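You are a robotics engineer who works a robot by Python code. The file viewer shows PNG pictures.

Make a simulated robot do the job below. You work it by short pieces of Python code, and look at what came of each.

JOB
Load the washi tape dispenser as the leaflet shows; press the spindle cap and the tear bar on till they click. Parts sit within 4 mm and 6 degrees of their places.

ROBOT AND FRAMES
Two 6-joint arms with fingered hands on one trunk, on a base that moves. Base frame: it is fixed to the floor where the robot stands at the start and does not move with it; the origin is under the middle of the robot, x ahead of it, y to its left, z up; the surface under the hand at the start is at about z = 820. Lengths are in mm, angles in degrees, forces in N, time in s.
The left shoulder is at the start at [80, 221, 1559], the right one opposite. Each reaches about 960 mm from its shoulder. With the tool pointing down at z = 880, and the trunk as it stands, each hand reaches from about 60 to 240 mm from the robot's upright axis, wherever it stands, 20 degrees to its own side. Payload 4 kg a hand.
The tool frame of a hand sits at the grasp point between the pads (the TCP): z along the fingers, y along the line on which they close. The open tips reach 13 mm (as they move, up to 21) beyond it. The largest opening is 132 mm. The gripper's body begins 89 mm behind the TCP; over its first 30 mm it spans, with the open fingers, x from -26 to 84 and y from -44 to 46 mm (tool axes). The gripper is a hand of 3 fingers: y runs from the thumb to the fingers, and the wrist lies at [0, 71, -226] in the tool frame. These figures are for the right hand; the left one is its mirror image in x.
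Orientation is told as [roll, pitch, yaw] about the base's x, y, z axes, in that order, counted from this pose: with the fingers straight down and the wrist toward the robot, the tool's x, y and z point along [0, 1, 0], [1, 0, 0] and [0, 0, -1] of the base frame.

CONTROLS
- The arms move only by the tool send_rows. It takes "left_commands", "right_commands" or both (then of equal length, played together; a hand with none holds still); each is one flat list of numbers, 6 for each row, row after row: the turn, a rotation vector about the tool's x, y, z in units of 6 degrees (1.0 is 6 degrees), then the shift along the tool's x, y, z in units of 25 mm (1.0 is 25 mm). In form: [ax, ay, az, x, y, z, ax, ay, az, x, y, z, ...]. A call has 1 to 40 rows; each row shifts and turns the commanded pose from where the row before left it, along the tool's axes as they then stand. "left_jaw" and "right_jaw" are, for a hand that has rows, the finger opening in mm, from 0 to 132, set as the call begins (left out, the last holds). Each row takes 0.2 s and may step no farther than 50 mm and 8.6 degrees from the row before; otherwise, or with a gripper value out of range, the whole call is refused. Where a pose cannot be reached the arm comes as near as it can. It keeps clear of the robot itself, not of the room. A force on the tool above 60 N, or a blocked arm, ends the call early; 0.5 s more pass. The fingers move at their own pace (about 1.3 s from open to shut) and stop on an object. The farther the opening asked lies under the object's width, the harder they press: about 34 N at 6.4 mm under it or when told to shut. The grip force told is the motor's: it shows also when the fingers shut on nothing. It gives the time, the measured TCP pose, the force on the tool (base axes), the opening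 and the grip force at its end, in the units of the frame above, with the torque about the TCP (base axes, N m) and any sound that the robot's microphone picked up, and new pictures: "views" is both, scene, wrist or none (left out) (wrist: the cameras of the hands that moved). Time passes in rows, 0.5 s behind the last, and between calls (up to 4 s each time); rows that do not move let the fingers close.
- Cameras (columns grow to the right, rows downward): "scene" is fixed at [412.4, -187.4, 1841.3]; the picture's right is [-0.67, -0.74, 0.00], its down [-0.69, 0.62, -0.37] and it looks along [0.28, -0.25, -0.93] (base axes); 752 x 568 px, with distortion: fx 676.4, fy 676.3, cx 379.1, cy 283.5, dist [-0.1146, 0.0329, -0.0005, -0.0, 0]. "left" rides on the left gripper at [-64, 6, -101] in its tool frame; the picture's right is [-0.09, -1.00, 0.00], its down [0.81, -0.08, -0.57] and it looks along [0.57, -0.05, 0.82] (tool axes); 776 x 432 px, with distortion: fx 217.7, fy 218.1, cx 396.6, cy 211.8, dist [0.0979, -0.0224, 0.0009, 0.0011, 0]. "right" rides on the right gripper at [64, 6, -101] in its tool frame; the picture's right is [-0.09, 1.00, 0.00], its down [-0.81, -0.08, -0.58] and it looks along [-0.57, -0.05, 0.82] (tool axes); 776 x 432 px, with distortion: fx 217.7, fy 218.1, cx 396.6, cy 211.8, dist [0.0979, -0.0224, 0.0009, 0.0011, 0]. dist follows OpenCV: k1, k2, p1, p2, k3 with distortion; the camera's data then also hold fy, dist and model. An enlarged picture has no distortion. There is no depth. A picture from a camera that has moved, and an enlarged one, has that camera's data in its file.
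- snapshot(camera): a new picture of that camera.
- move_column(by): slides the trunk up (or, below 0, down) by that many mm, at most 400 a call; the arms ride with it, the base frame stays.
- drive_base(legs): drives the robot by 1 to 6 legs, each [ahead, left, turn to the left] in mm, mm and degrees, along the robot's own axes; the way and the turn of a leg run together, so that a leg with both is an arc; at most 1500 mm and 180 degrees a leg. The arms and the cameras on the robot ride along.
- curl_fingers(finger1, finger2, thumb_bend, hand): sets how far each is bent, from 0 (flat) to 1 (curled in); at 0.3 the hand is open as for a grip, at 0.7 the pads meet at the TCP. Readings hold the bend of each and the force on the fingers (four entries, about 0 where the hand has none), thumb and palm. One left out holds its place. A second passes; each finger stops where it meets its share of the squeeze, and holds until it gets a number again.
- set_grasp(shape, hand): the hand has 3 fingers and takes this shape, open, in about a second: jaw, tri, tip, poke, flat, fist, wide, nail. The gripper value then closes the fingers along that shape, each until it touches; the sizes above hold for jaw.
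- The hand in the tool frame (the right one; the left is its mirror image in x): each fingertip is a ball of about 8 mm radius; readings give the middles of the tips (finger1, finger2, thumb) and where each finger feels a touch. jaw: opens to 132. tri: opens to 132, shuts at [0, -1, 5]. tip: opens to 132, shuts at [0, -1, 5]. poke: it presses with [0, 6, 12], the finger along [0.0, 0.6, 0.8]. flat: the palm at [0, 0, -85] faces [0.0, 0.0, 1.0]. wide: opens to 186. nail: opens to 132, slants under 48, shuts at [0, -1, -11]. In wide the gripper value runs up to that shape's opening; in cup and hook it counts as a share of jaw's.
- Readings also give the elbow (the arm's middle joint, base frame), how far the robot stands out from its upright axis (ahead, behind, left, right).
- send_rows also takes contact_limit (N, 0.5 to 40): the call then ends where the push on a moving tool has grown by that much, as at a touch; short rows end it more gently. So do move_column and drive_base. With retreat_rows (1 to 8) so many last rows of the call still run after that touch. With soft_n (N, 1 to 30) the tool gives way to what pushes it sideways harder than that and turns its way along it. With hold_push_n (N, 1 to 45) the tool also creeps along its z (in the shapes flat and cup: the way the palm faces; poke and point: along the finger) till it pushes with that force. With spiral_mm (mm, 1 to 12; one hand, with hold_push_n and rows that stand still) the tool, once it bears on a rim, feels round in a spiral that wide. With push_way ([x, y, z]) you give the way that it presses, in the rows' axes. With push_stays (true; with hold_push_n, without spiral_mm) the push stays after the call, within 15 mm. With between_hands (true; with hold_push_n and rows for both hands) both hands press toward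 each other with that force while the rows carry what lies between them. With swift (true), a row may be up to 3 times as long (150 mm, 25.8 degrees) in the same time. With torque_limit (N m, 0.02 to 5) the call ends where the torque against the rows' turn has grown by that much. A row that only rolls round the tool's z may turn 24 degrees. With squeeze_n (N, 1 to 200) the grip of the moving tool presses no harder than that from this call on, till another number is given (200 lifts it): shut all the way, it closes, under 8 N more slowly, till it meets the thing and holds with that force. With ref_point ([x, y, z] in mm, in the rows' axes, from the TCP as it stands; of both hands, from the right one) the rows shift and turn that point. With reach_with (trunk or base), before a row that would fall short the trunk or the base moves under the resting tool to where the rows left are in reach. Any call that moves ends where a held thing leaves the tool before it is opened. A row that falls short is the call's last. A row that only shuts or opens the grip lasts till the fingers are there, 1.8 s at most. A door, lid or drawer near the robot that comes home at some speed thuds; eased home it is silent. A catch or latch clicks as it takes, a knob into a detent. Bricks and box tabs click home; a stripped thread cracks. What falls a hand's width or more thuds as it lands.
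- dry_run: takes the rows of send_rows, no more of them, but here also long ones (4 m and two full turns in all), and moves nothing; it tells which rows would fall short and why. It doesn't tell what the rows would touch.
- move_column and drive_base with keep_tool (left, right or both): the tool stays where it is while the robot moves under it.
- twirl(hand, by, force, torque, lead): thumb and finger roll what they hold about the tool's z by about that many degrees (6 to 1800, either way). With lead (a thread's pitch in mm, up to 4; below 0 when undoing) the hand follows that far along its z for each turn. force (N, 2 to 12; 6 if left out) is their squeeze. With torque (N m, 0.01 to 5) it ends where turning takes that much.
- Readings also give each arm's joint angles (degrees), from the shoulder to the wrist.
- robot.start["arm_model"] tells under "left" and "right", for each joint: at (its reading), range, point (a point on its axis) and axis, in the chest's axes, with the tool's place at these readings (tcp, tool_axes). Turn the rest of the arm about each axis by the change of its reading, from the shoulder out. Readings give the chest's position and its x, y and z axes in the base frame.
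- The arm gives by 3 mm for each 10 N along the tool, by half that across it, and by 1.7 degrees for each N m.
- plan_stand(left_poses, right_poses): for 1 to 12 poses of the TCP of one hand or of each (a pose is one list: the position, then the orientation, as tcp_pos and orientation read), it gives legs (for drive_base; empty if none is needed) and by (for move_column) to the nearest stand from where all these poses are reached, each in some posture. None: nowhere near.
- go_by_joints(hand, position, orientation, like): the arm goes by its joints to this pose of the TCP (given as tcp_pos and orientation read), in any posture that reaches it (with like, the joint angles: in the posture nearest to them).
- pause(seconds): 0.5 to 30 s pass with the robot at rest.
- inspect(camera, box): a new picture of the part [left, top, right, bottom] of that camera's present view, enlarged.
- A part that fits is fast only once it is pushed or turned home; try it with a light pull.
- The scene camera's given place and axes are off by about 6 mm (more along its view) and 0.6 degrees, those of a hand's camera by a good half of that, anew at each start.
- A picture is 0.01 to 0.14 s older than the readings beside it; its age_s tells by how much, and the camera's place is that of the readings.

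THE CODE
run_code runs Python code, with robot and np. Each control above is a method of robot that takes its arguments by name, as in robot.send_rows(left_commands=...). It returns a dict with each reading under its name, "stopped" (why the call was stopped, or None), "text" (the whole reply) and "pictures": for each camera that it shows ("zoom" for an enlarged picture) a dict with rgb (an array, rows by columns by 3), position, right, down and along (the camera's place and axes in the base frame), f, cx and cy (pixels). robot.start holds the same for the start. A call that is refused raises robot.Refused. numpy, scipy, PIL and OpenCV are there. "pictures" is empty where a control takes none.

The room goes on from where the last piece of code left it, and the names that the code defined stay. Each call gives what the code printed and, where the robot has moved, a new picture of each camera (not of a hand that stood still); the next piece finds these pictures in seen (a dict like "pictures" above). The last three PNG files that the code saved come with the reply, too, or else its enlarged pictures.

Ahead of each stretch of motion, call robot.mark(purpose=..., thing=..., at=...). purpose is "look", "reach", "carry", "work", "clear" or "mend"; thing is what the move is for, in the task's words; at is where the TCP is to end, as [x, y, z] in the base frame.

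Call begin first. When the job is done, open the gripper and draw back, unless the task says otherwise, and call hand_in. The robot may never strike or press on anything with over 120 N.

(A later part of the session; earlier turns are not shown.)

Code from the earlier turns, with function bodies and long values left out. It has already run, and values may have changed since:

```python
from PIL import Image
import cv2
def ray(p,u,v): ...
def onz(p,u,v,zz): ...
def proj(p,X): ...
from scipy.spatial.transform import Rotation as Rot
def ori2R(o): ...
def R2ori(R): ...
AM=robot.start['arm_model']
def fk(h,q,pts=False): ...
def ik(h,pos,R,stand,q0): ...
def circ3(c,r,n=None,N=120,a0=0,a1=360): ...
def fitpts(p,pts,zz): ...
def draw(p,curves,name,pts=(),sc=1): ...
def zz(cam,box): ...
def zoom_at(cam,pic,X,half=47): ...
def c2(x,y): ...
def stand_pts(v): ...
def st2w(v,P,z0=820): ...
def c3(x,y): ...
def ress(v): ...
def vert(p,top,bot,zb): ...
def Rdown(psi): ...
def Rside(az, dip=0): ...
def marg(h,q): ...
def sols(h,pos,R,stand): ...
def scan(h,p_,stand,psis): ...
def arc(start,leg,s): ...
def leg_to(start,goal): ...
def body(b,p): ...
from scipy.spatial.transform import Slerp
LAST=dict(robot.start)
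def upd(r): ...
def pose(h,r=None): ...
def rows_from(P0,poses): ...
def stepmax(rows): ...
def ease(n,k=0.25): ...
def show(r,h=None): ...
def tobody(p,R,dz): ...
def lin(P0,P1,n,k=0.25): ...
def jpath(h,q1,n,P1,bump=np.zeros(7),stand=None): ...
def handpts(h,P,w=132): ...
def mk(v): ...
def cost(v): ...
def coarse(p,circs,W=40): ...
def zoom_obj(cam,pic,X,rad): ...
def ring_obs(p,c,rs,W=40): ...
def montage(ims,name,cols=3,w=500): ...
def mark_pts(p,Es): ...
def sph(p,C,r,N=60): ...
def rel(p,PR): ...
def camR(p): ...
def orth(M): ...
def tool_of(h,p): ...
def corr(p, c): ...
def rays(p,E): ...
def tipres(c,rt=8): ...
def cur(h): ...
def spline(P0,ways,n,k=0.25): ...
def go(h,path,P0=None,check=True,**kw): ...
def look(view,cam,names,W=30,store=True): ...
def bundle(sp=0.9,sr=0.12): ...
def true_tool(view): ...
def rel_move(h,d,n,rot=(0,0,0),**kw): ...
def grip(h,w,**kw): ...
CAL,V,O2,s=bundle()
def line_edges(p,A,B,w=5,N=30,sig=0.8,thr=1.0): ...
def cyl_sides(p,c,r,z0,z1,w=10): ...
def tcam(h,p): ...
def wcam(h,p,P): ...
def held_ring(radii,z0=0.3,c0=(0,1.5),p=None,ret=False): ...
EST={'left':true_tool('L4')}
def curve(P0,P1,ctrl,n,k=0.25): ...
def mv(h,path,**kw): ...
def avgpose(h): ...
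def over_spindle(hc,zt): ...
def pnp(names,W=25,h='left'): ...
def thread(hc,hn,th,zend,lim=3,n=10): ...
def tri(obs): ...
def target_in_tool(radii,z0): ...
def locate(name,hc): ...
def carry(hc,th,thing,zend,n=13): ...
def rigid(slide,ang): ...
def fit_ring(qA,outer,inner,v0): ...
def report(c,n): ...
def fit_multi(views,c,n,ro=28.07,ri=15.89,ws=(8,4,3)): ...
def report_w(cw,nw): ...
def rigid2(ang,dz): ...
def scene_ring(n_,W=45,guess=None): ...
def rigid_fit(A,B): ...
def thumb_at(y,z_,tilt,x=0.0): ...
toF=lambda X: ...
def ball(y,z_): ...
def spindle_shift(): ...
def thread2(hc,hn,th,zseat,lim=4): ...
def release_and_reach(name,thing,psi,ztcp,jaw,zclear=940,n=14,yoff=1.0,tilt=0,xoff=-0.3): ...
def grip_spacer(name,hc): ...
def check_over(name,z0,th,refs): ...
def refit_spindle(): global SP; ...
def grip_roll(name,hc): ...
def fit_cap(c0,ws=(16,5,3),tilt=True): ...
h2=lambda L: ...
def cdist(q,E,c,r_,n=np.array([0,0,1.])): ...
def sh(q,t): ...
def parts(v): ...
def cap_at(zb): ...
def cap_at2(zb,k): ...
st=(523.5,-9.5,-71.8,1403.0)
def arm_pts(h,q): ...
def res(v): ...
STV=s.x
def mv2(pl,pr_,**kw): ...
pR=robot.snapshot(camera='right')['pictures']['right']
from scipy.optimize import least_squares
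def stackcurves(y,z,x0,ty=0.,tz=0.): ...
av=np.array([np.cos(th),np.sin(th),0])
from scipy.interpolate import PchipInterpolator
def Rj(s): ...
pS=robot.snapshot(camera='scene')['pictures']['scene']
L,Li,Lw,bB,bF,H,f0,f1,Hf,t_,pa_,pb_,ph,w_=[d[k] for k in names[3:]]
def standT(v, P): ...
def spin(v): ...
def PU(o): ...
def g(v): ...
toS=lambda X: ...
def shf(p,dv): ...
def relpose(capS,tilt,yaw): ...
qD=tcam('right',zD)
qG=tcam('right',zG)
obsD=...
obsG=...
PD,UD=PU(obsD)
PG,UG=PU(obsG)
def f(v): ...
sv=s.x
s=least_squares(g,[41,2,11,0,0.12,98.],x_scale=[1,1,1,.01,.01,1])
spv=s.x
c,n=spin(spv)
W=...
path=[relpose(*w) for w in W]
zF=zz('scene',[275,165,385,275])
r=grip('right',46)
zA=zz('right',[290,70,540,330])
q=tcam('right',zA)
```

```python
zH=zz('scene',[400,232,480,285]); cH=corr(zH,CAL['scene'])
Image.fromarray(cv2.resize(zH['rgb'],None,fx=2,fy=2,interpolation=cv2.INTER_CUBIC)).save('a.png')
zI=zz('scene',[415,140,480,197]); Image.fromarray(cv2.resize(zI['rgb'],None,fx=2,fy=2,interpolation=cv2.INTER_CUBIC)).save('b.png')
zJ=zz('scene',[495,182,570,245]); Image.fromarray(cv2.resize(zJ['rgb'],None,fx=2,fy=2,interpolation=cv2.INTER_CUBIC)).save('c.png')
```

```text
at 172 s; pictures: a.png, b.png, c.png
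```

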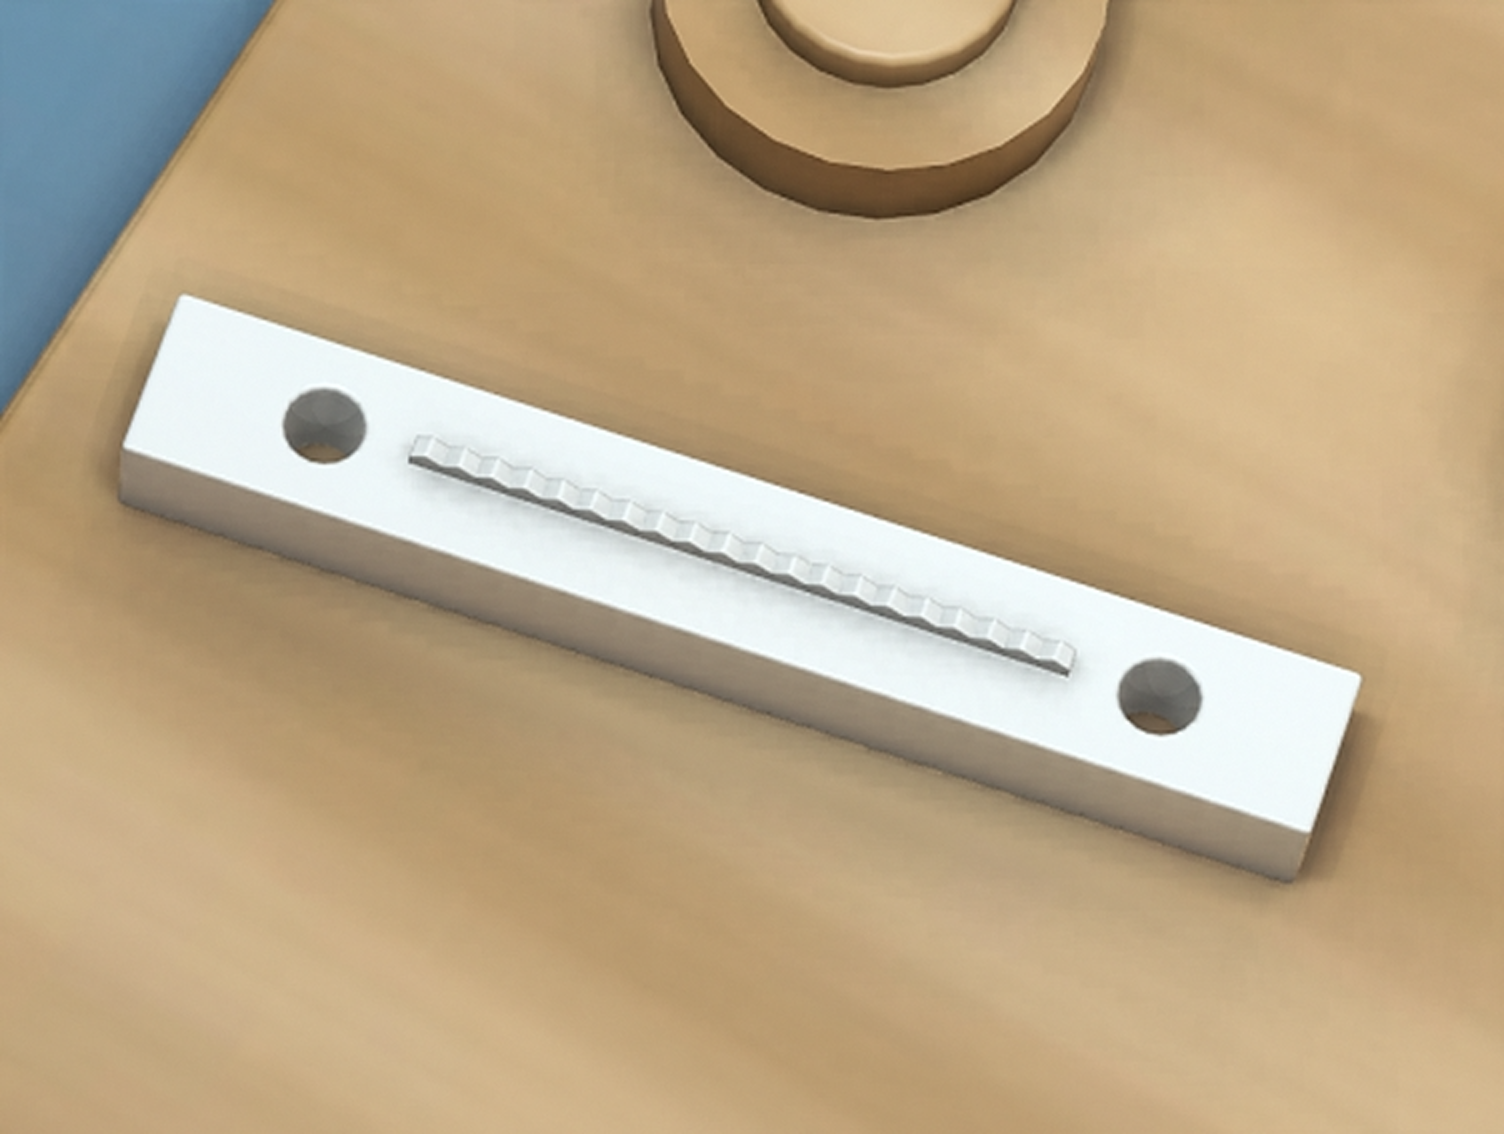

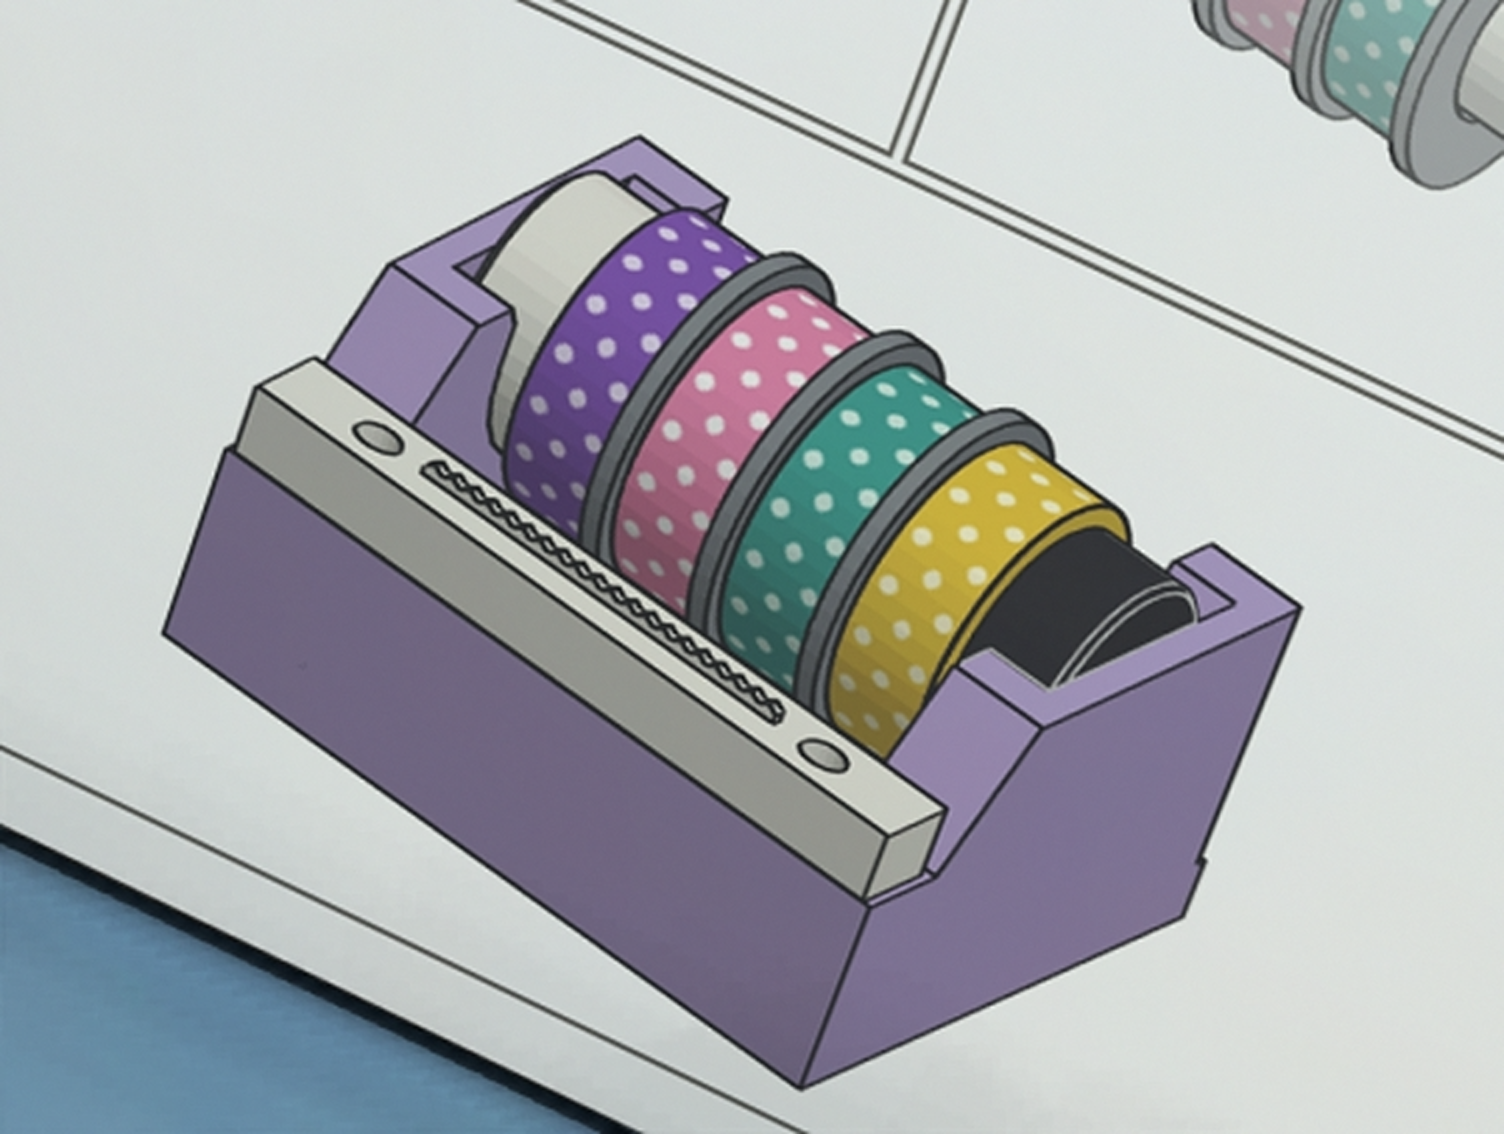

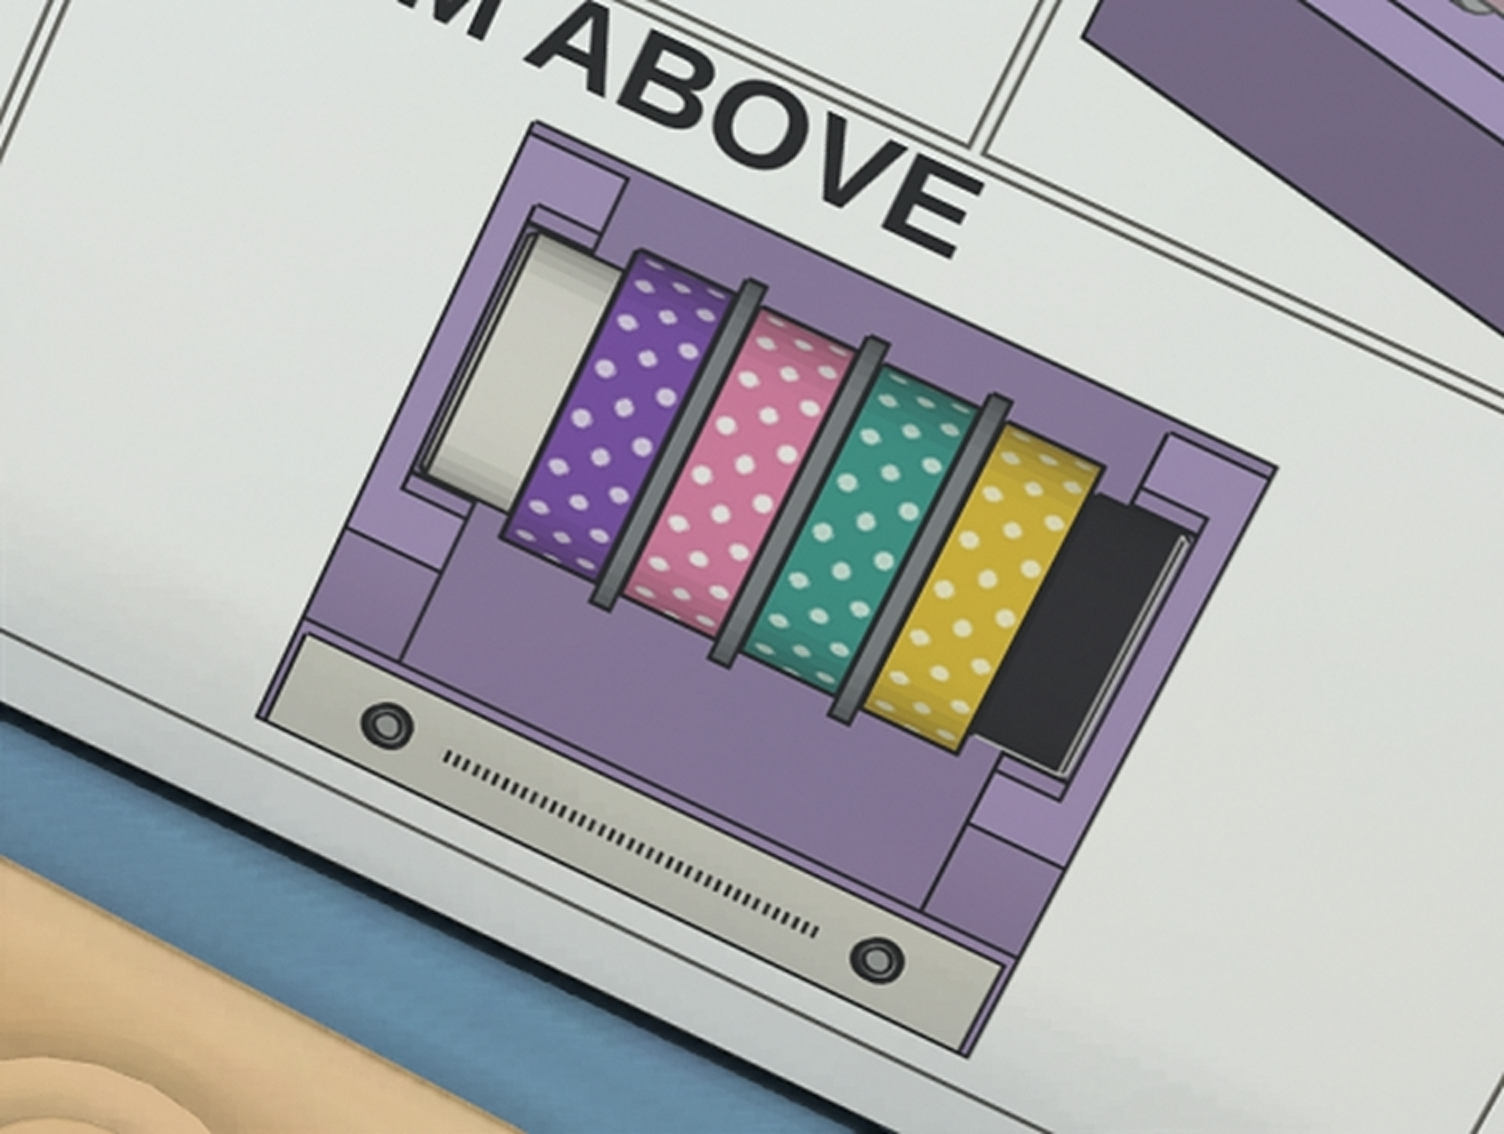

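```python
top=h2([(183,294),(1361,677),(1309,832),(124,446)]); hol=h2([(325,425),(1160,696)])
T4=np.array([onz(cH,u,v,837.2) for u,v in top]); H2=np.array([onz(cH,u,v,837.2) for u,v in hol])
print(T4,H2); print('len',np.linalg.norm(T4[0]-T4[1]),np.linalg.norm(T4[3]-T4[2]),'wid',np.linalg.norm(T4[0]-T4[3]),np.linalg.norm(T4[1]-T4[2]),'holes',np.linalg.norm(H2[0]-H2[1]))
BC=H2.mean(0); dd=H2[1]-H2[0]; BAZ=np.degrees(np.arctan2(dd[1],dd[0])); print('centre',BC,T4.mean(0),'az',BAZ)
for zb in (827.2,825.2): print(zb,[np.round(onz(cH,u,v,zb)-T4[i],1) for (u,v),i in zip(h2([(1293,882),(121,499)]),(2,3))])
def onx(p,u,v,x):
    o,d_=ray(p,u,v); return o+d_*(x-o[0])/d_[0]
u=h2([(425,537)])[0]; C1=onx(q,*u,0); u=h2([(150,675)])[0]; C2=onx(q,*u,11.5); print('w47 thumb',C1,C2)
u=h2([(1083,357),(1312,512)]); print('w47 finger',onx(q,*u[0],21.5),onx(q,*u[1],22.5))
q76=tcam('right',pR); u=h2([(575,465),(392,568),(1062,352),(1208,460)]); print('w76',onx(q76,*u[0],0),onx(q76,*u[1],11.5),onx(q76,*u[2],21.5),onx(q76,*u[3],22.5))
draw(q,[sph(q,C1,9.5),sph(q,np.array([0,-32.5,3.5]),9),sph(q,np.array([12,34,5.5]),8)],'a.png',sc=2)
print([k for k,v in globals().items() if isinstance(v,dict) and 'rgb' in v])
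```

```text
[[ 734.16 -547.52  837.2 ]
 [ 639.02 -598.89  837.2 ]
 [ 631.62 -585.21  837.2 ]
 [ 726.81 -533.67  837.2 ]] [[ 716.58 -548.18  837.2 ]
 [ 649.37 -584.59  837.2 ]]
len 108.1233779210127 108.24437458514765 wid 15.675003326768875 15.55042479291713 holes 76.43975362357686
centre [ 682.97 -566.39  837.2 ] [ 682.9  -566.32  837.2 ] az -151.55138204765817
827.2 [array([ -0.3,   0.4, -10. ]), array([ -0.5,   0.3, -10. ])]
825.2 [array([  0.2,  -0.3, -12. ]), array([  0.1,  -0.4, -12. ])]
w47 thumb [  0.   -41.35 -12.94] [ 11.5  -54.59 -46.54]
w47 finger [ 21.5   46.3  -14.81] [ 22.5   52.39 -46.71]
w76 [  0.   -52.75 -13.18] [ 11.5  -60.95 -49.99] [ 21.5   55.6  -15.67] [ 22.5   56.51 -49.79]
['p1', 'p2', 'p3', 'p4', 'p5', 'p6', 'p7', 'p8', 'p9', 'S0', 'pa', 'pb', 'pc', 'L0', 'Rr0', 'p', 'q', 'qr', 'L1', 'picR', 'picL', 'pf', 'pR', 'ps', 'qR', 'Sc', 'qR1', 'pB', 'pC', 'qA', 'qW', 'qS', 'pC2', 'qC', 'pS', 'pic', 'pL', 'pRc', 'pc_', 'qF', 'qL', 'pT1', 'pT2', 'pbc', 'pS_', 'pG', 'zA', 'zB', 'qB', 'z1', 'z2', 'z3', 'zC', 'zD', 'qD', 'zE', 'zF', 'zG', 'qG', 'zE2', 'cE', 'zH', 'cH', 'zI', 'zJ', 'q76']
at 172 s; pictures: a.png
```

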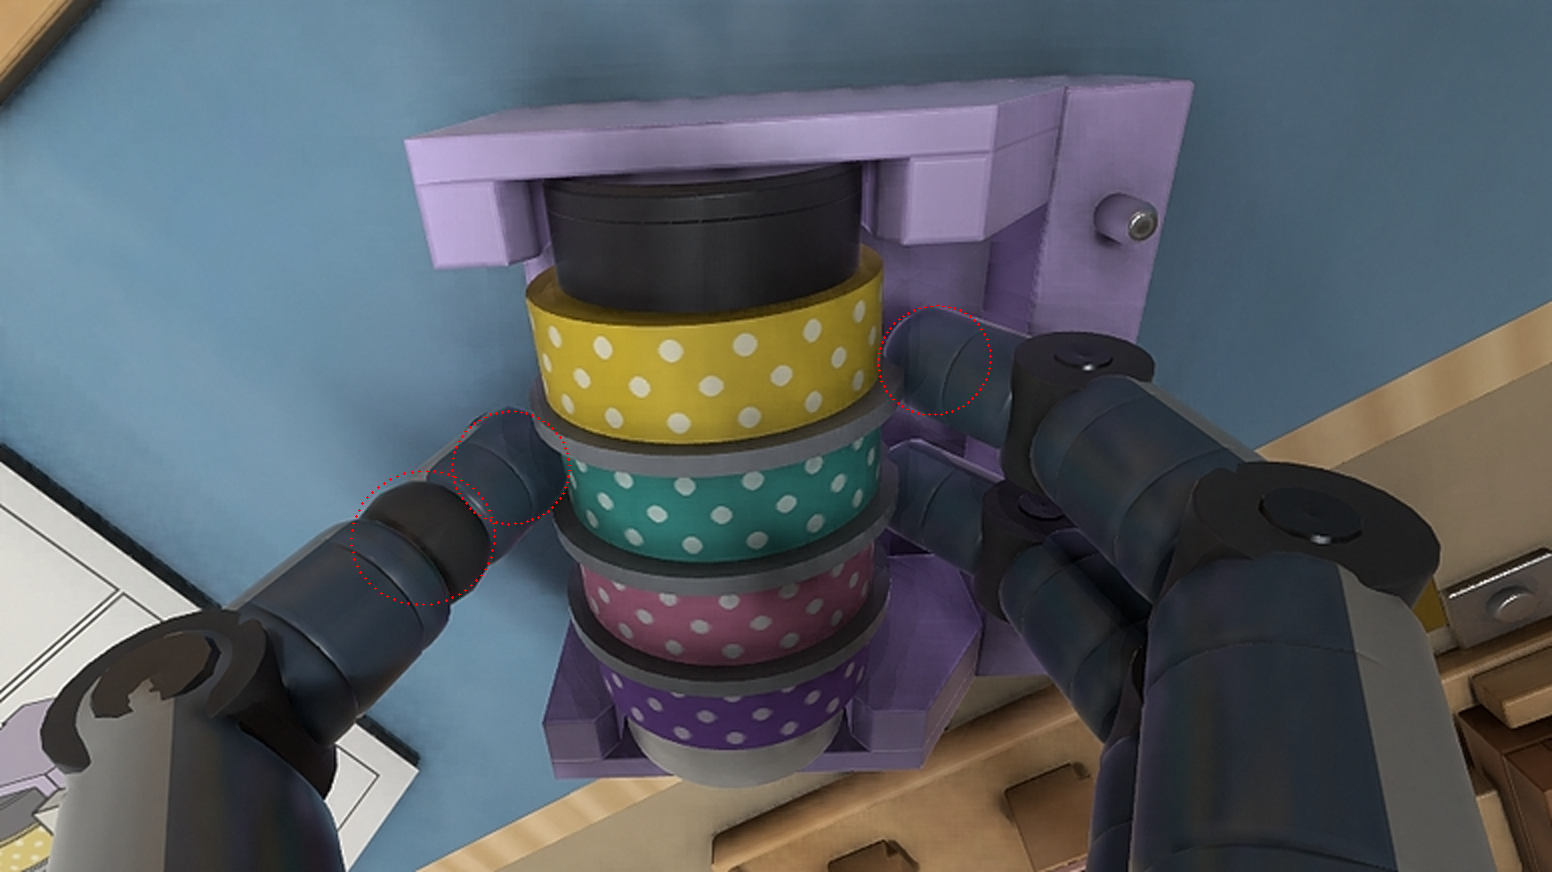

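```python
YB=BAZ+270; RBar=Rdown(YB); print(YB,RBar[:,0])
GB=BC+RBar[:,0]*8.5; GB[2]=843.0
qn=np.array(LAST['right_joint angles'],float)
for z in (900,870,843):
    print(z,ik('right',[GB[0],GB[1],z],RBar,st,qn))
print(AM['right']['range'])
cS=corr(pS,CAL['scene'])
lf=[onz(cS,u,v,821) for u,v in h2([(706,314),(1165,522)])]; print('leaflet foot',lf)
dl=lf[1]-lf[0]; dl/=np.linalg.norm(dl); print('dist of grip to leaflet',np.cross(dl,GB-lf[0])[2])
print('pedestal',onz(cS,*h2([(894,452)])[0],842))
```

```text
118.44861795234183 [-0.88 -0.48  0.  ]
900 (array([ -21.99,   14.69,    0.  ,   94.12,   -7.89,  -69.68, -168.09]), np.float64(5.348953866554405e-08))
870 (array([ -22.  ,   13.87,    0.  ,   90.18,   -8.18,  -64.96, -167.36]), np.float64(3.47428386966391e-09))
843 (array([ -22.01,   13.46,    0.  ,   86.22,   -8.51,  -60.64, -166.64]), np.float64(5.464508087100478e-10))
[[-107.0, 107.0], [-66.0, 124.0], [0.0, 0.0], [2.0, 147.0], [-164.0, 164.0], [-115.0, 115.0], [-172.0, 172.0]]
leaflet foot [array([ 932.07, -594.33,  821.  ]), array([ 524.06, -748.51,  821.  ])]
dist of grip to leaflet -113.04536306481646
pedestal [ 716.07 -614.4   842.  ]
at 172 s; pictures: none, as the robot has not moved
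```

```python
P0=EST['right']
Hb=(np.array([GB[0],GB[1],872.]),RBar)
N=18
tk=[0,1,4,7,12,16,18]
Pk=np.array([P0[0],P0[0]+[0,0,0.5],P0[0]+[-1,0,32],P0[0]+[-28,-6,50],[735,-532,915],[GB[0]+5,GB[1]+3,885],Hb[0]])
pos=PchipInterpolator(tk,Pk,axis=0)
S=np.r_[0,0,0,0,ease(N-5,0.25),1]
sl=Slerp([0,1],Rot.from_matrix([P0[1],RBar]))
path=[(pos(i+1),sl(min(S[i],1)).as_matrix()) for i in range(N)]
for P in path: print(np.round(P[0]),np.round(R2ori(P[1])))
print(robot.dry_run(right_commands=rows_from(P0,path))['text'])
robot.mark(purpose='clear',thing='loaded spindle',at=[float(x) for x in path[6][0]])
r=mv('right',path[:7],jaw=64)
robot.mark(purpose='reach',thing='tear bar',at=[float(x) for x in GB])
r=mv('right',path[7:],jaw=34)
zK=zz('right',[300,90,500,330]); qK=tcam('right',zK)
Image.fromarray(cv2.resize(zK['rgb'],None,fx=2,fy=2,interpolation=cv2.INTER_CUBIC)).save('a.png')
zF=zz('scene',[275,165,385,275]); Image.fromarray(cv2.resize(zF['rgb'],None,fx=2,fy=2,interpolation=cv2.INTER_CUBIC)).save('c.png')
```

```text
[ 840. -476.  871.] [ 5. -0. 78.]
[ 840. -476.  878.] [ 5. -0. 78.]
[ 839. -476.  892.] [ 5. -0. 78.]
[ 839. -476.  903.] [ 5. -0. 78.]
[ 834. -477.  911.] [ 5. -0. 79.]
[ 824. -479.  918.] [ 5. -0. 82.]
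[ 812. -482.  921.] [ 4. -0. 85.]
[ 799. -488.  921.] [ 4. -0. 89.]
[ 784. -497.  920.] [ 3. -1. 93.]
[ 767. -509.  919.] [ 3. -1. 96.]
[ 750. -521.  917.] [  2.  -1. 100.]
[ 735. -532.  915.] [  2.  -0. 104.]
[ 719. -542.  910.] [  1.  -0. 108.]
[ 703. -553.  902.] [  1.  -0. 112.]
[ 689. -562.  893.] [  0.  -0. 115.]
[ 680. -567.  885.] [  0.  -0. 117.]
[ 677. -570.  878.] [  0.   0. 118.]
[ 675. -570.  872.] [  0.   0. 118.]
every row is in reach
right fingertips at the last pose, as now bent (base frame): [[648.0, -546.0, 867.0], [670.0, -537.0, 867.0], [690.0, -599.0, 869.0]]
stopped: None t 173.9
right [811.8, -481.1, 922.1] [4.2, -0.4, 84.6] F [0.6, 0.4, 0.3] T [-0.03, 0.01, 0.04] w 64.5 g 0.0 
   tips [[12.2, 39.9, 4.9], [-11.9, 39.8, 5.7], [-0.6, -41.2, 4.0]] ff [0.0, 0.1, 0.1, 0.1, 0.0, 0.0] q [-44.1, 29.6, 0.0, 75.5, -37.7, -90.8, -119.4]
  | right joints allow a turn about the tool's z of: [50.0, -50.0]
  | robot x, y, heading: [525.1, -9.7, -72.0]
  | chest position: [525.1, -10.2, 1403.1]
stopped: None t 176.6
right [675.0, -570.1, 874.2] [0.3, -0.2, 118.1] F [-0.2, -0.8, 0.0] T [-0.01, 0.01, -0.03] w 34.0 g 0.1 
   tips [[12.3, 25.1, 6.3], [-11.7, 24.9, 4.8], [0.2, -25.5, 4.9]] ff [0.1, 0.1, 0.0, 0.0, 0.0, 0.1] q [-22.4, 13.7, 0.0, 91.5, -8.9, -66.3, -166.8]
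  | right joints allow a turn about the tool's z of: [100.0, 0.0]
  | robot x, y, heading: [525.1, -9.7, -72.0]
  | chest position: [524.6, -10.5, 1403.1]
at 177 s; pictures: scene, right, a.png, c.png
```

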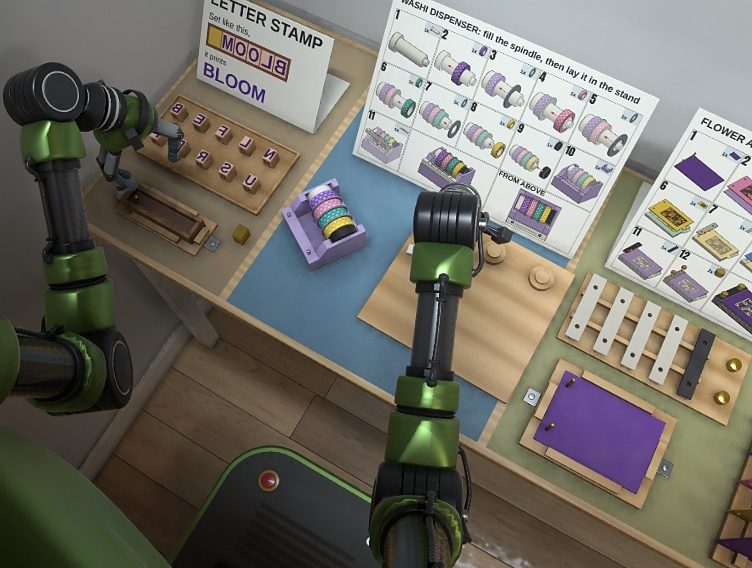

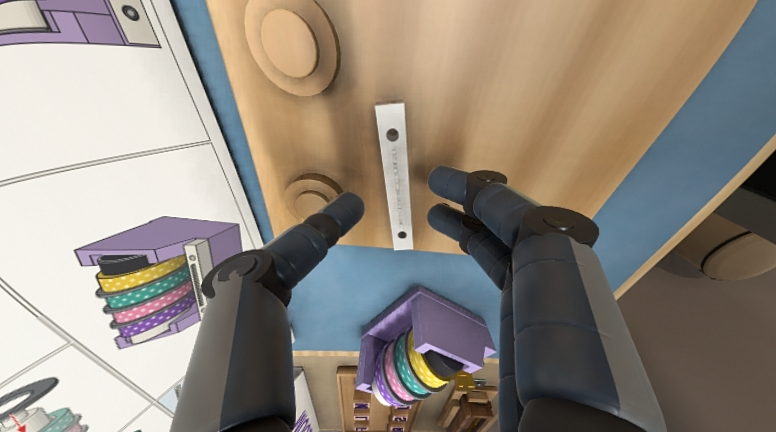

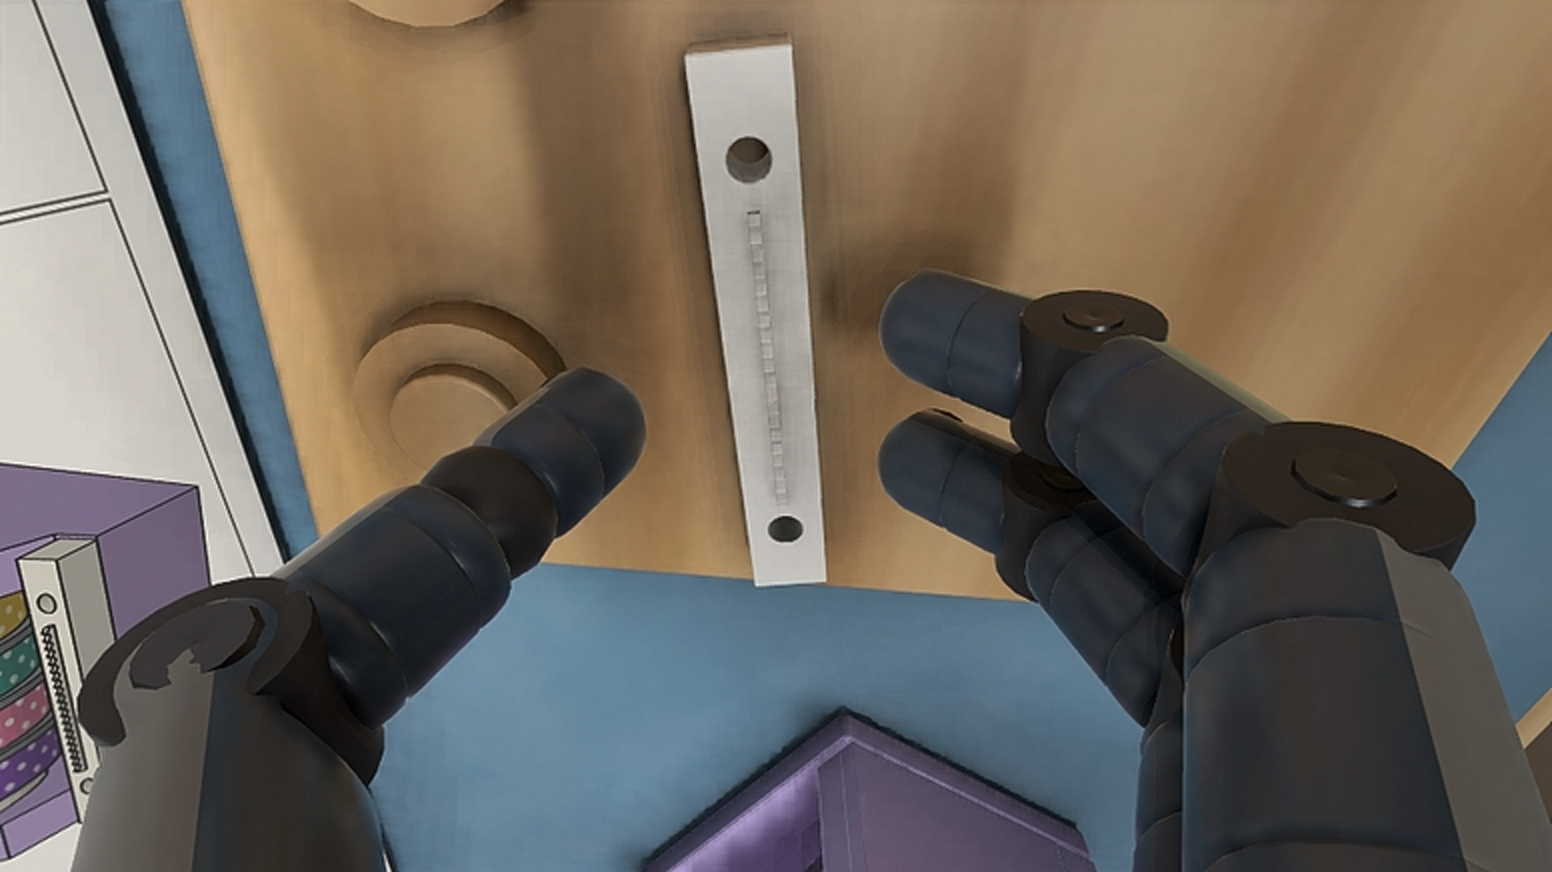

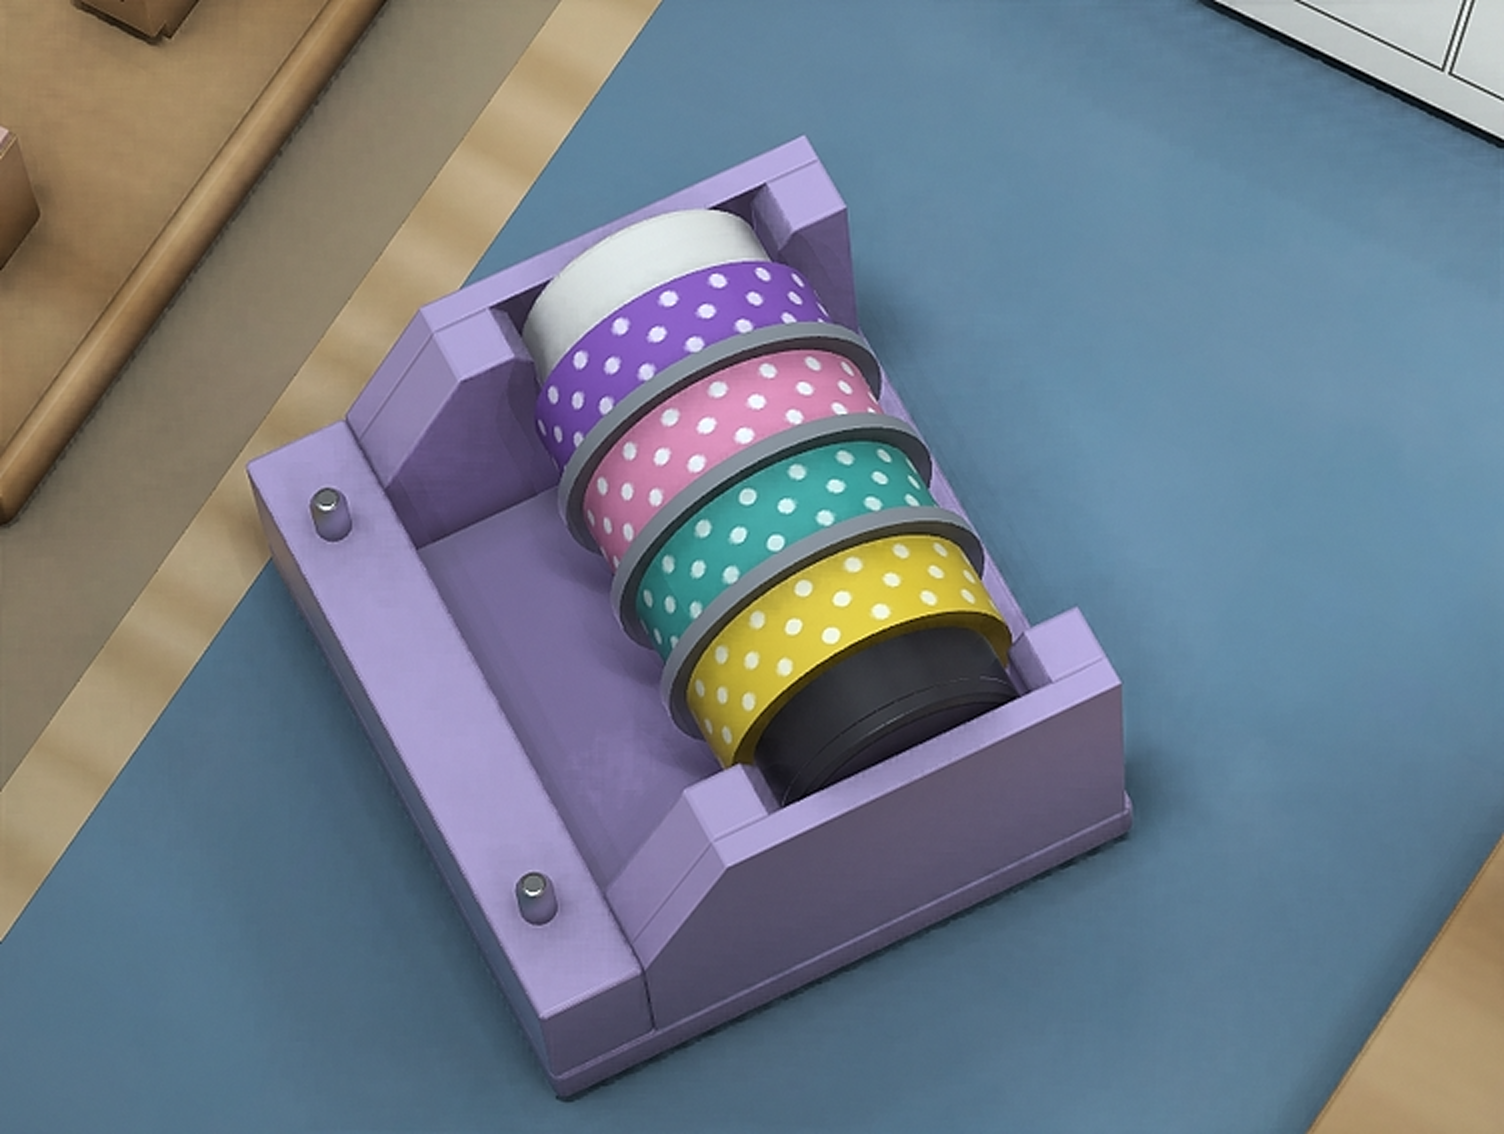

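```python
BL,BW,BH,HP=54.1,7.8,10.,38.2
barP=np.array([(BL,-BW,0),(BL,BW,0),(-BL,BW,0),(-BL,-BW,0),(HP,0,0),(-HP,0,0)])
def barT(v,P):
    R=Rot.from_rotvec(np.radians(v[3:6])).as_matrix(); return np.atleast_2d(P)@R.T+v[:3]
Ub=h2([(685,54),(792,43),(826,581),(755,586),(748,159),(785,529)])
s=least_squares(lambda v:np.r_[(proj(qK,barT(v,barP))-Ub).ravel(),v[3]/0.2,v[4]/0.3],[-8.5,0,35,0,0,0.]); bv_=s.x; print('bar top in tool',bv_,np.round(s.fun,1))
# stand and spacers in the scene zoom
cF=corr(zF,CAL['scene'])
obsF=[((L,bB,H),(1121,683)),((L,bF,H),(725,866)),((-L,bB,H),(806,135)),((-L,bF,H),(421,307)),((-L,f1,Hf),(246,468)),((L,f1,Hf),(544,1018)),((-pa_,pb_,Hf+ph),(327,498)),((pa_,pb_,Hf+ph),(533,884)),((Li,bB,H),(1079,606)),((Li,bF,H),(685,790))]
PF,UF=PU(obsF)
s=least_squares(lambda v:(proj(cF,st2w(v,PF,821))-UF).ravel(),STV[:3]); SV2=s.x; print('stand',SV2,np.round(s.fun,1))
cur_=[circ3(st2w(SV2,[a,0,42.2],821)[0],28.07,av) for a in (-17.5,-14.5,0.6,3.6,18.7,21.7)]+[circ3(st2w(SV2,[a,0,43],821)[0],21,av) for a in (-48.5,48.5)]
draw(cF,cur_,'a.png',sc=2)
```

```text
bar top in tool [-9.21  0.82 33.12  0.   -0.02  0.15] [-0.2 -0.3 -0.2  0.  -0.2  0.1  0.1 -0.2  0.4  0.3  0.   0.   0.  -0.1]
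stand [ 847.32 -477.33  166.02] [-0.  -0.8  1.   0.4 -0.6  0.7 -0.3  1.4  0.5 -2.7 -0.2 -0.3 -0.3  0.5  0.2 -0.2 -0.6  0.6  0.1  0.5]
at 177 s; pictures: a.png
```

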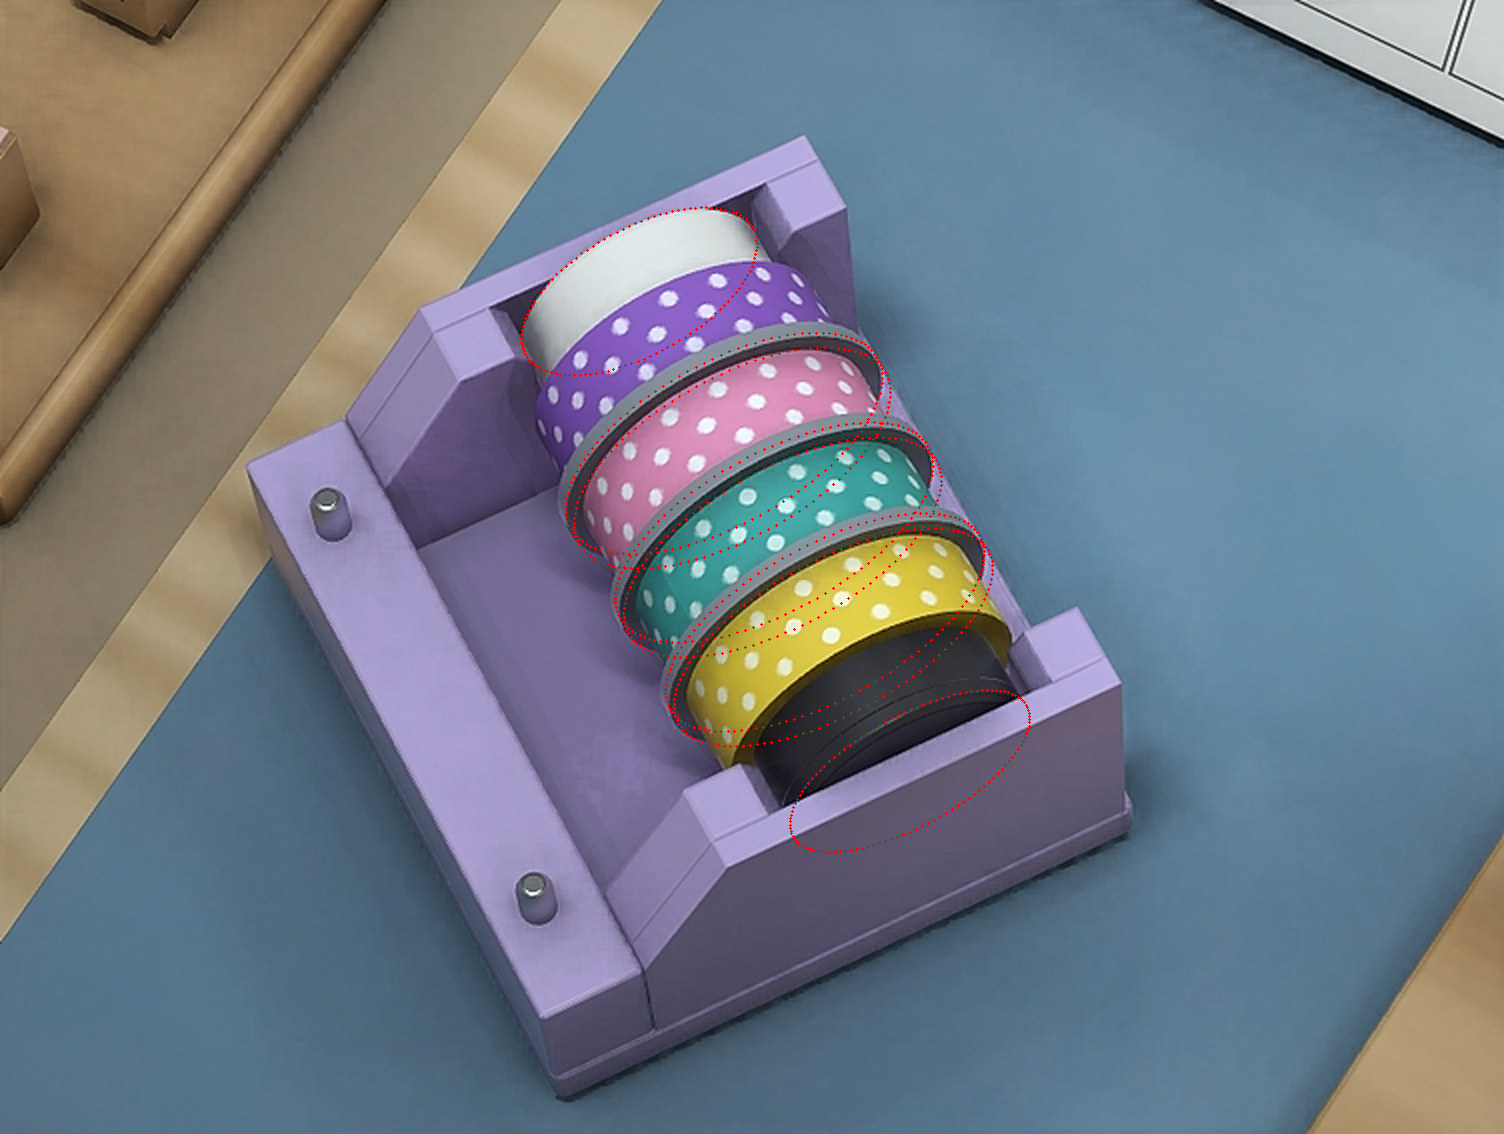

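```python
P0=EST['right']; P1=(P0[0]+P0[1]@np.array([0,1.0,0])+np.array([0,0,-29.2]),P0[1])
path=[(P0[0]+(P1[0]-P0[0])*np.array([min(1,2*s),min(1,2*s),s]),P0[1]) for s in (0.15,0.33,0.5,0.67,0.82,0.93,1.0)]
robot.mark(purpose='reach',thing='tear bar',at=[float(x) for x in P1[0]])
r=mv('right',path,jaw=27,contact_limit=2.5)
zK=zz('right',[330,90,470,290]); qK=tcam('right',zK)
Image.fromarray(cv2.resize(zK['rgb'],None,fx=2,fy=2,interpolation=cv2.INTER_CUBIC)).save('a.png')
```

```text
stopped: None t 178.4
right [675.4, -569.0, 843.8] [0.3, -0.2, 118.0] F [0.6, 0.1, -0.6] T [0.01, 0.01, 0.01] w 25.3 g 0.0 
   tips [[11.6, 22.4, 5.3], [-12.1, 20.9, 5.5], [0.4, -22.2, 4.3]] ff [0.1, 0.1, 0.1, 0.0, 0.0, 0.0] q [-22.4, 13.1, 0.0, 87.5, -9.3, -61.7, -165.9]
  | right joints allow a turn about the tool's z of: [110.0, 0.0]
  | robot x, y, heading: [525.1, -9.7, -72.0]
  | chest position: [524.7, -10.5, 1403.1]
at 178 s; pictures: scene, right, a.png
```

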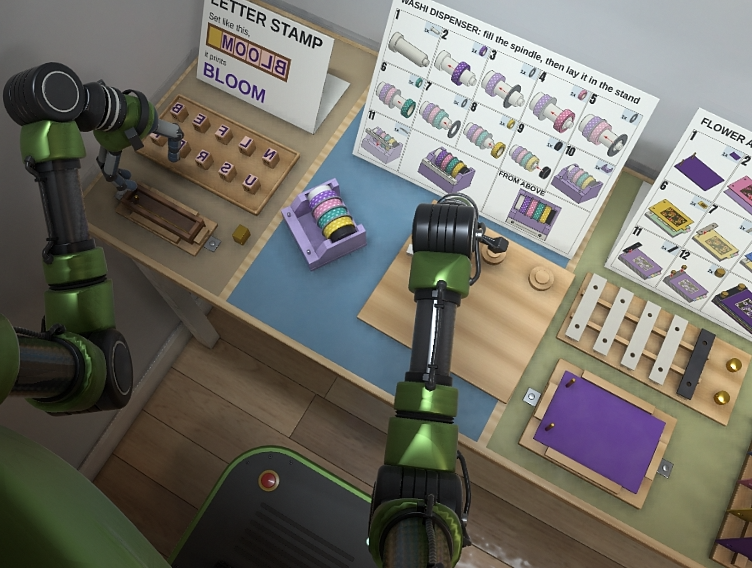

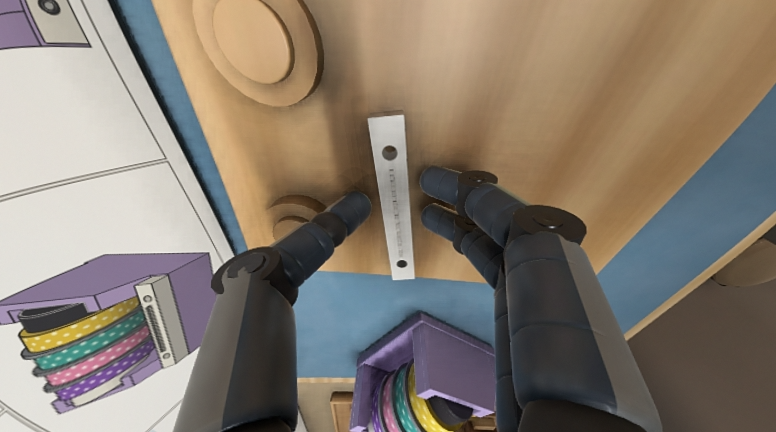

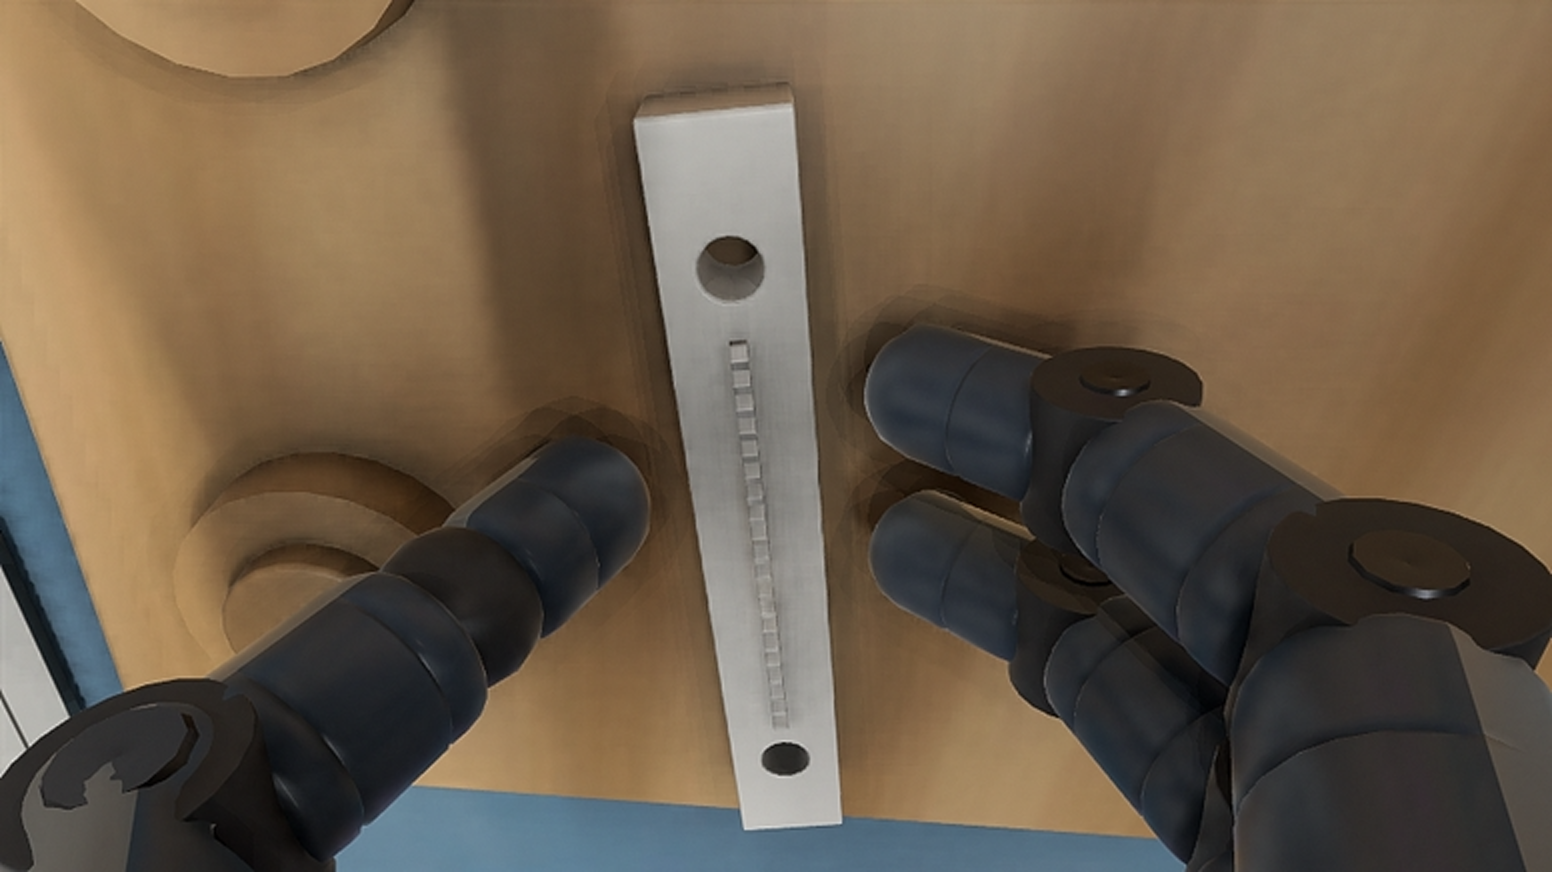

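```python
Ub=h2([(633,119),(795,103),(842,825),(744,830),(730,268),(785,758)])
s=least_squares(lambda v:np.r_[(proj(qK,barT(v,barP))-Ub).ravel(),v[3]/0.2,v[4]/0.3],[-8.5,0,5,0,0,0.]); bv_=s.x; print('bar top in tool',bv_,np.round(s.fun,1))
for T_ in (10,11,12,13): print(T_,proj(qK,barT(bv_,[(BL,-BW,T_),(BL,BW,T_)]))*2+.5)
```

```text
bar top in tool [-9.06  0.09  3.77 -0.   -0.05  0.1 ] [ 0.2 -0.5 -0.6 -0.2 -0.3 -0.5  0.2 -0.3  0.5  0.8  0.1  0.7 -0.  -0.2]
10 [[643.87  96.4 ]
 [791.33  82.17]]
11 [[644.82  94.43]
 [791.1   80.3 ]]
12 [[645.75  92.5 ]
 [790.89  78.47]]
13 [[646.67  90.59]
 [790.67  76.66]]
at 178 s; pictures: none, as the robot has not moved
```

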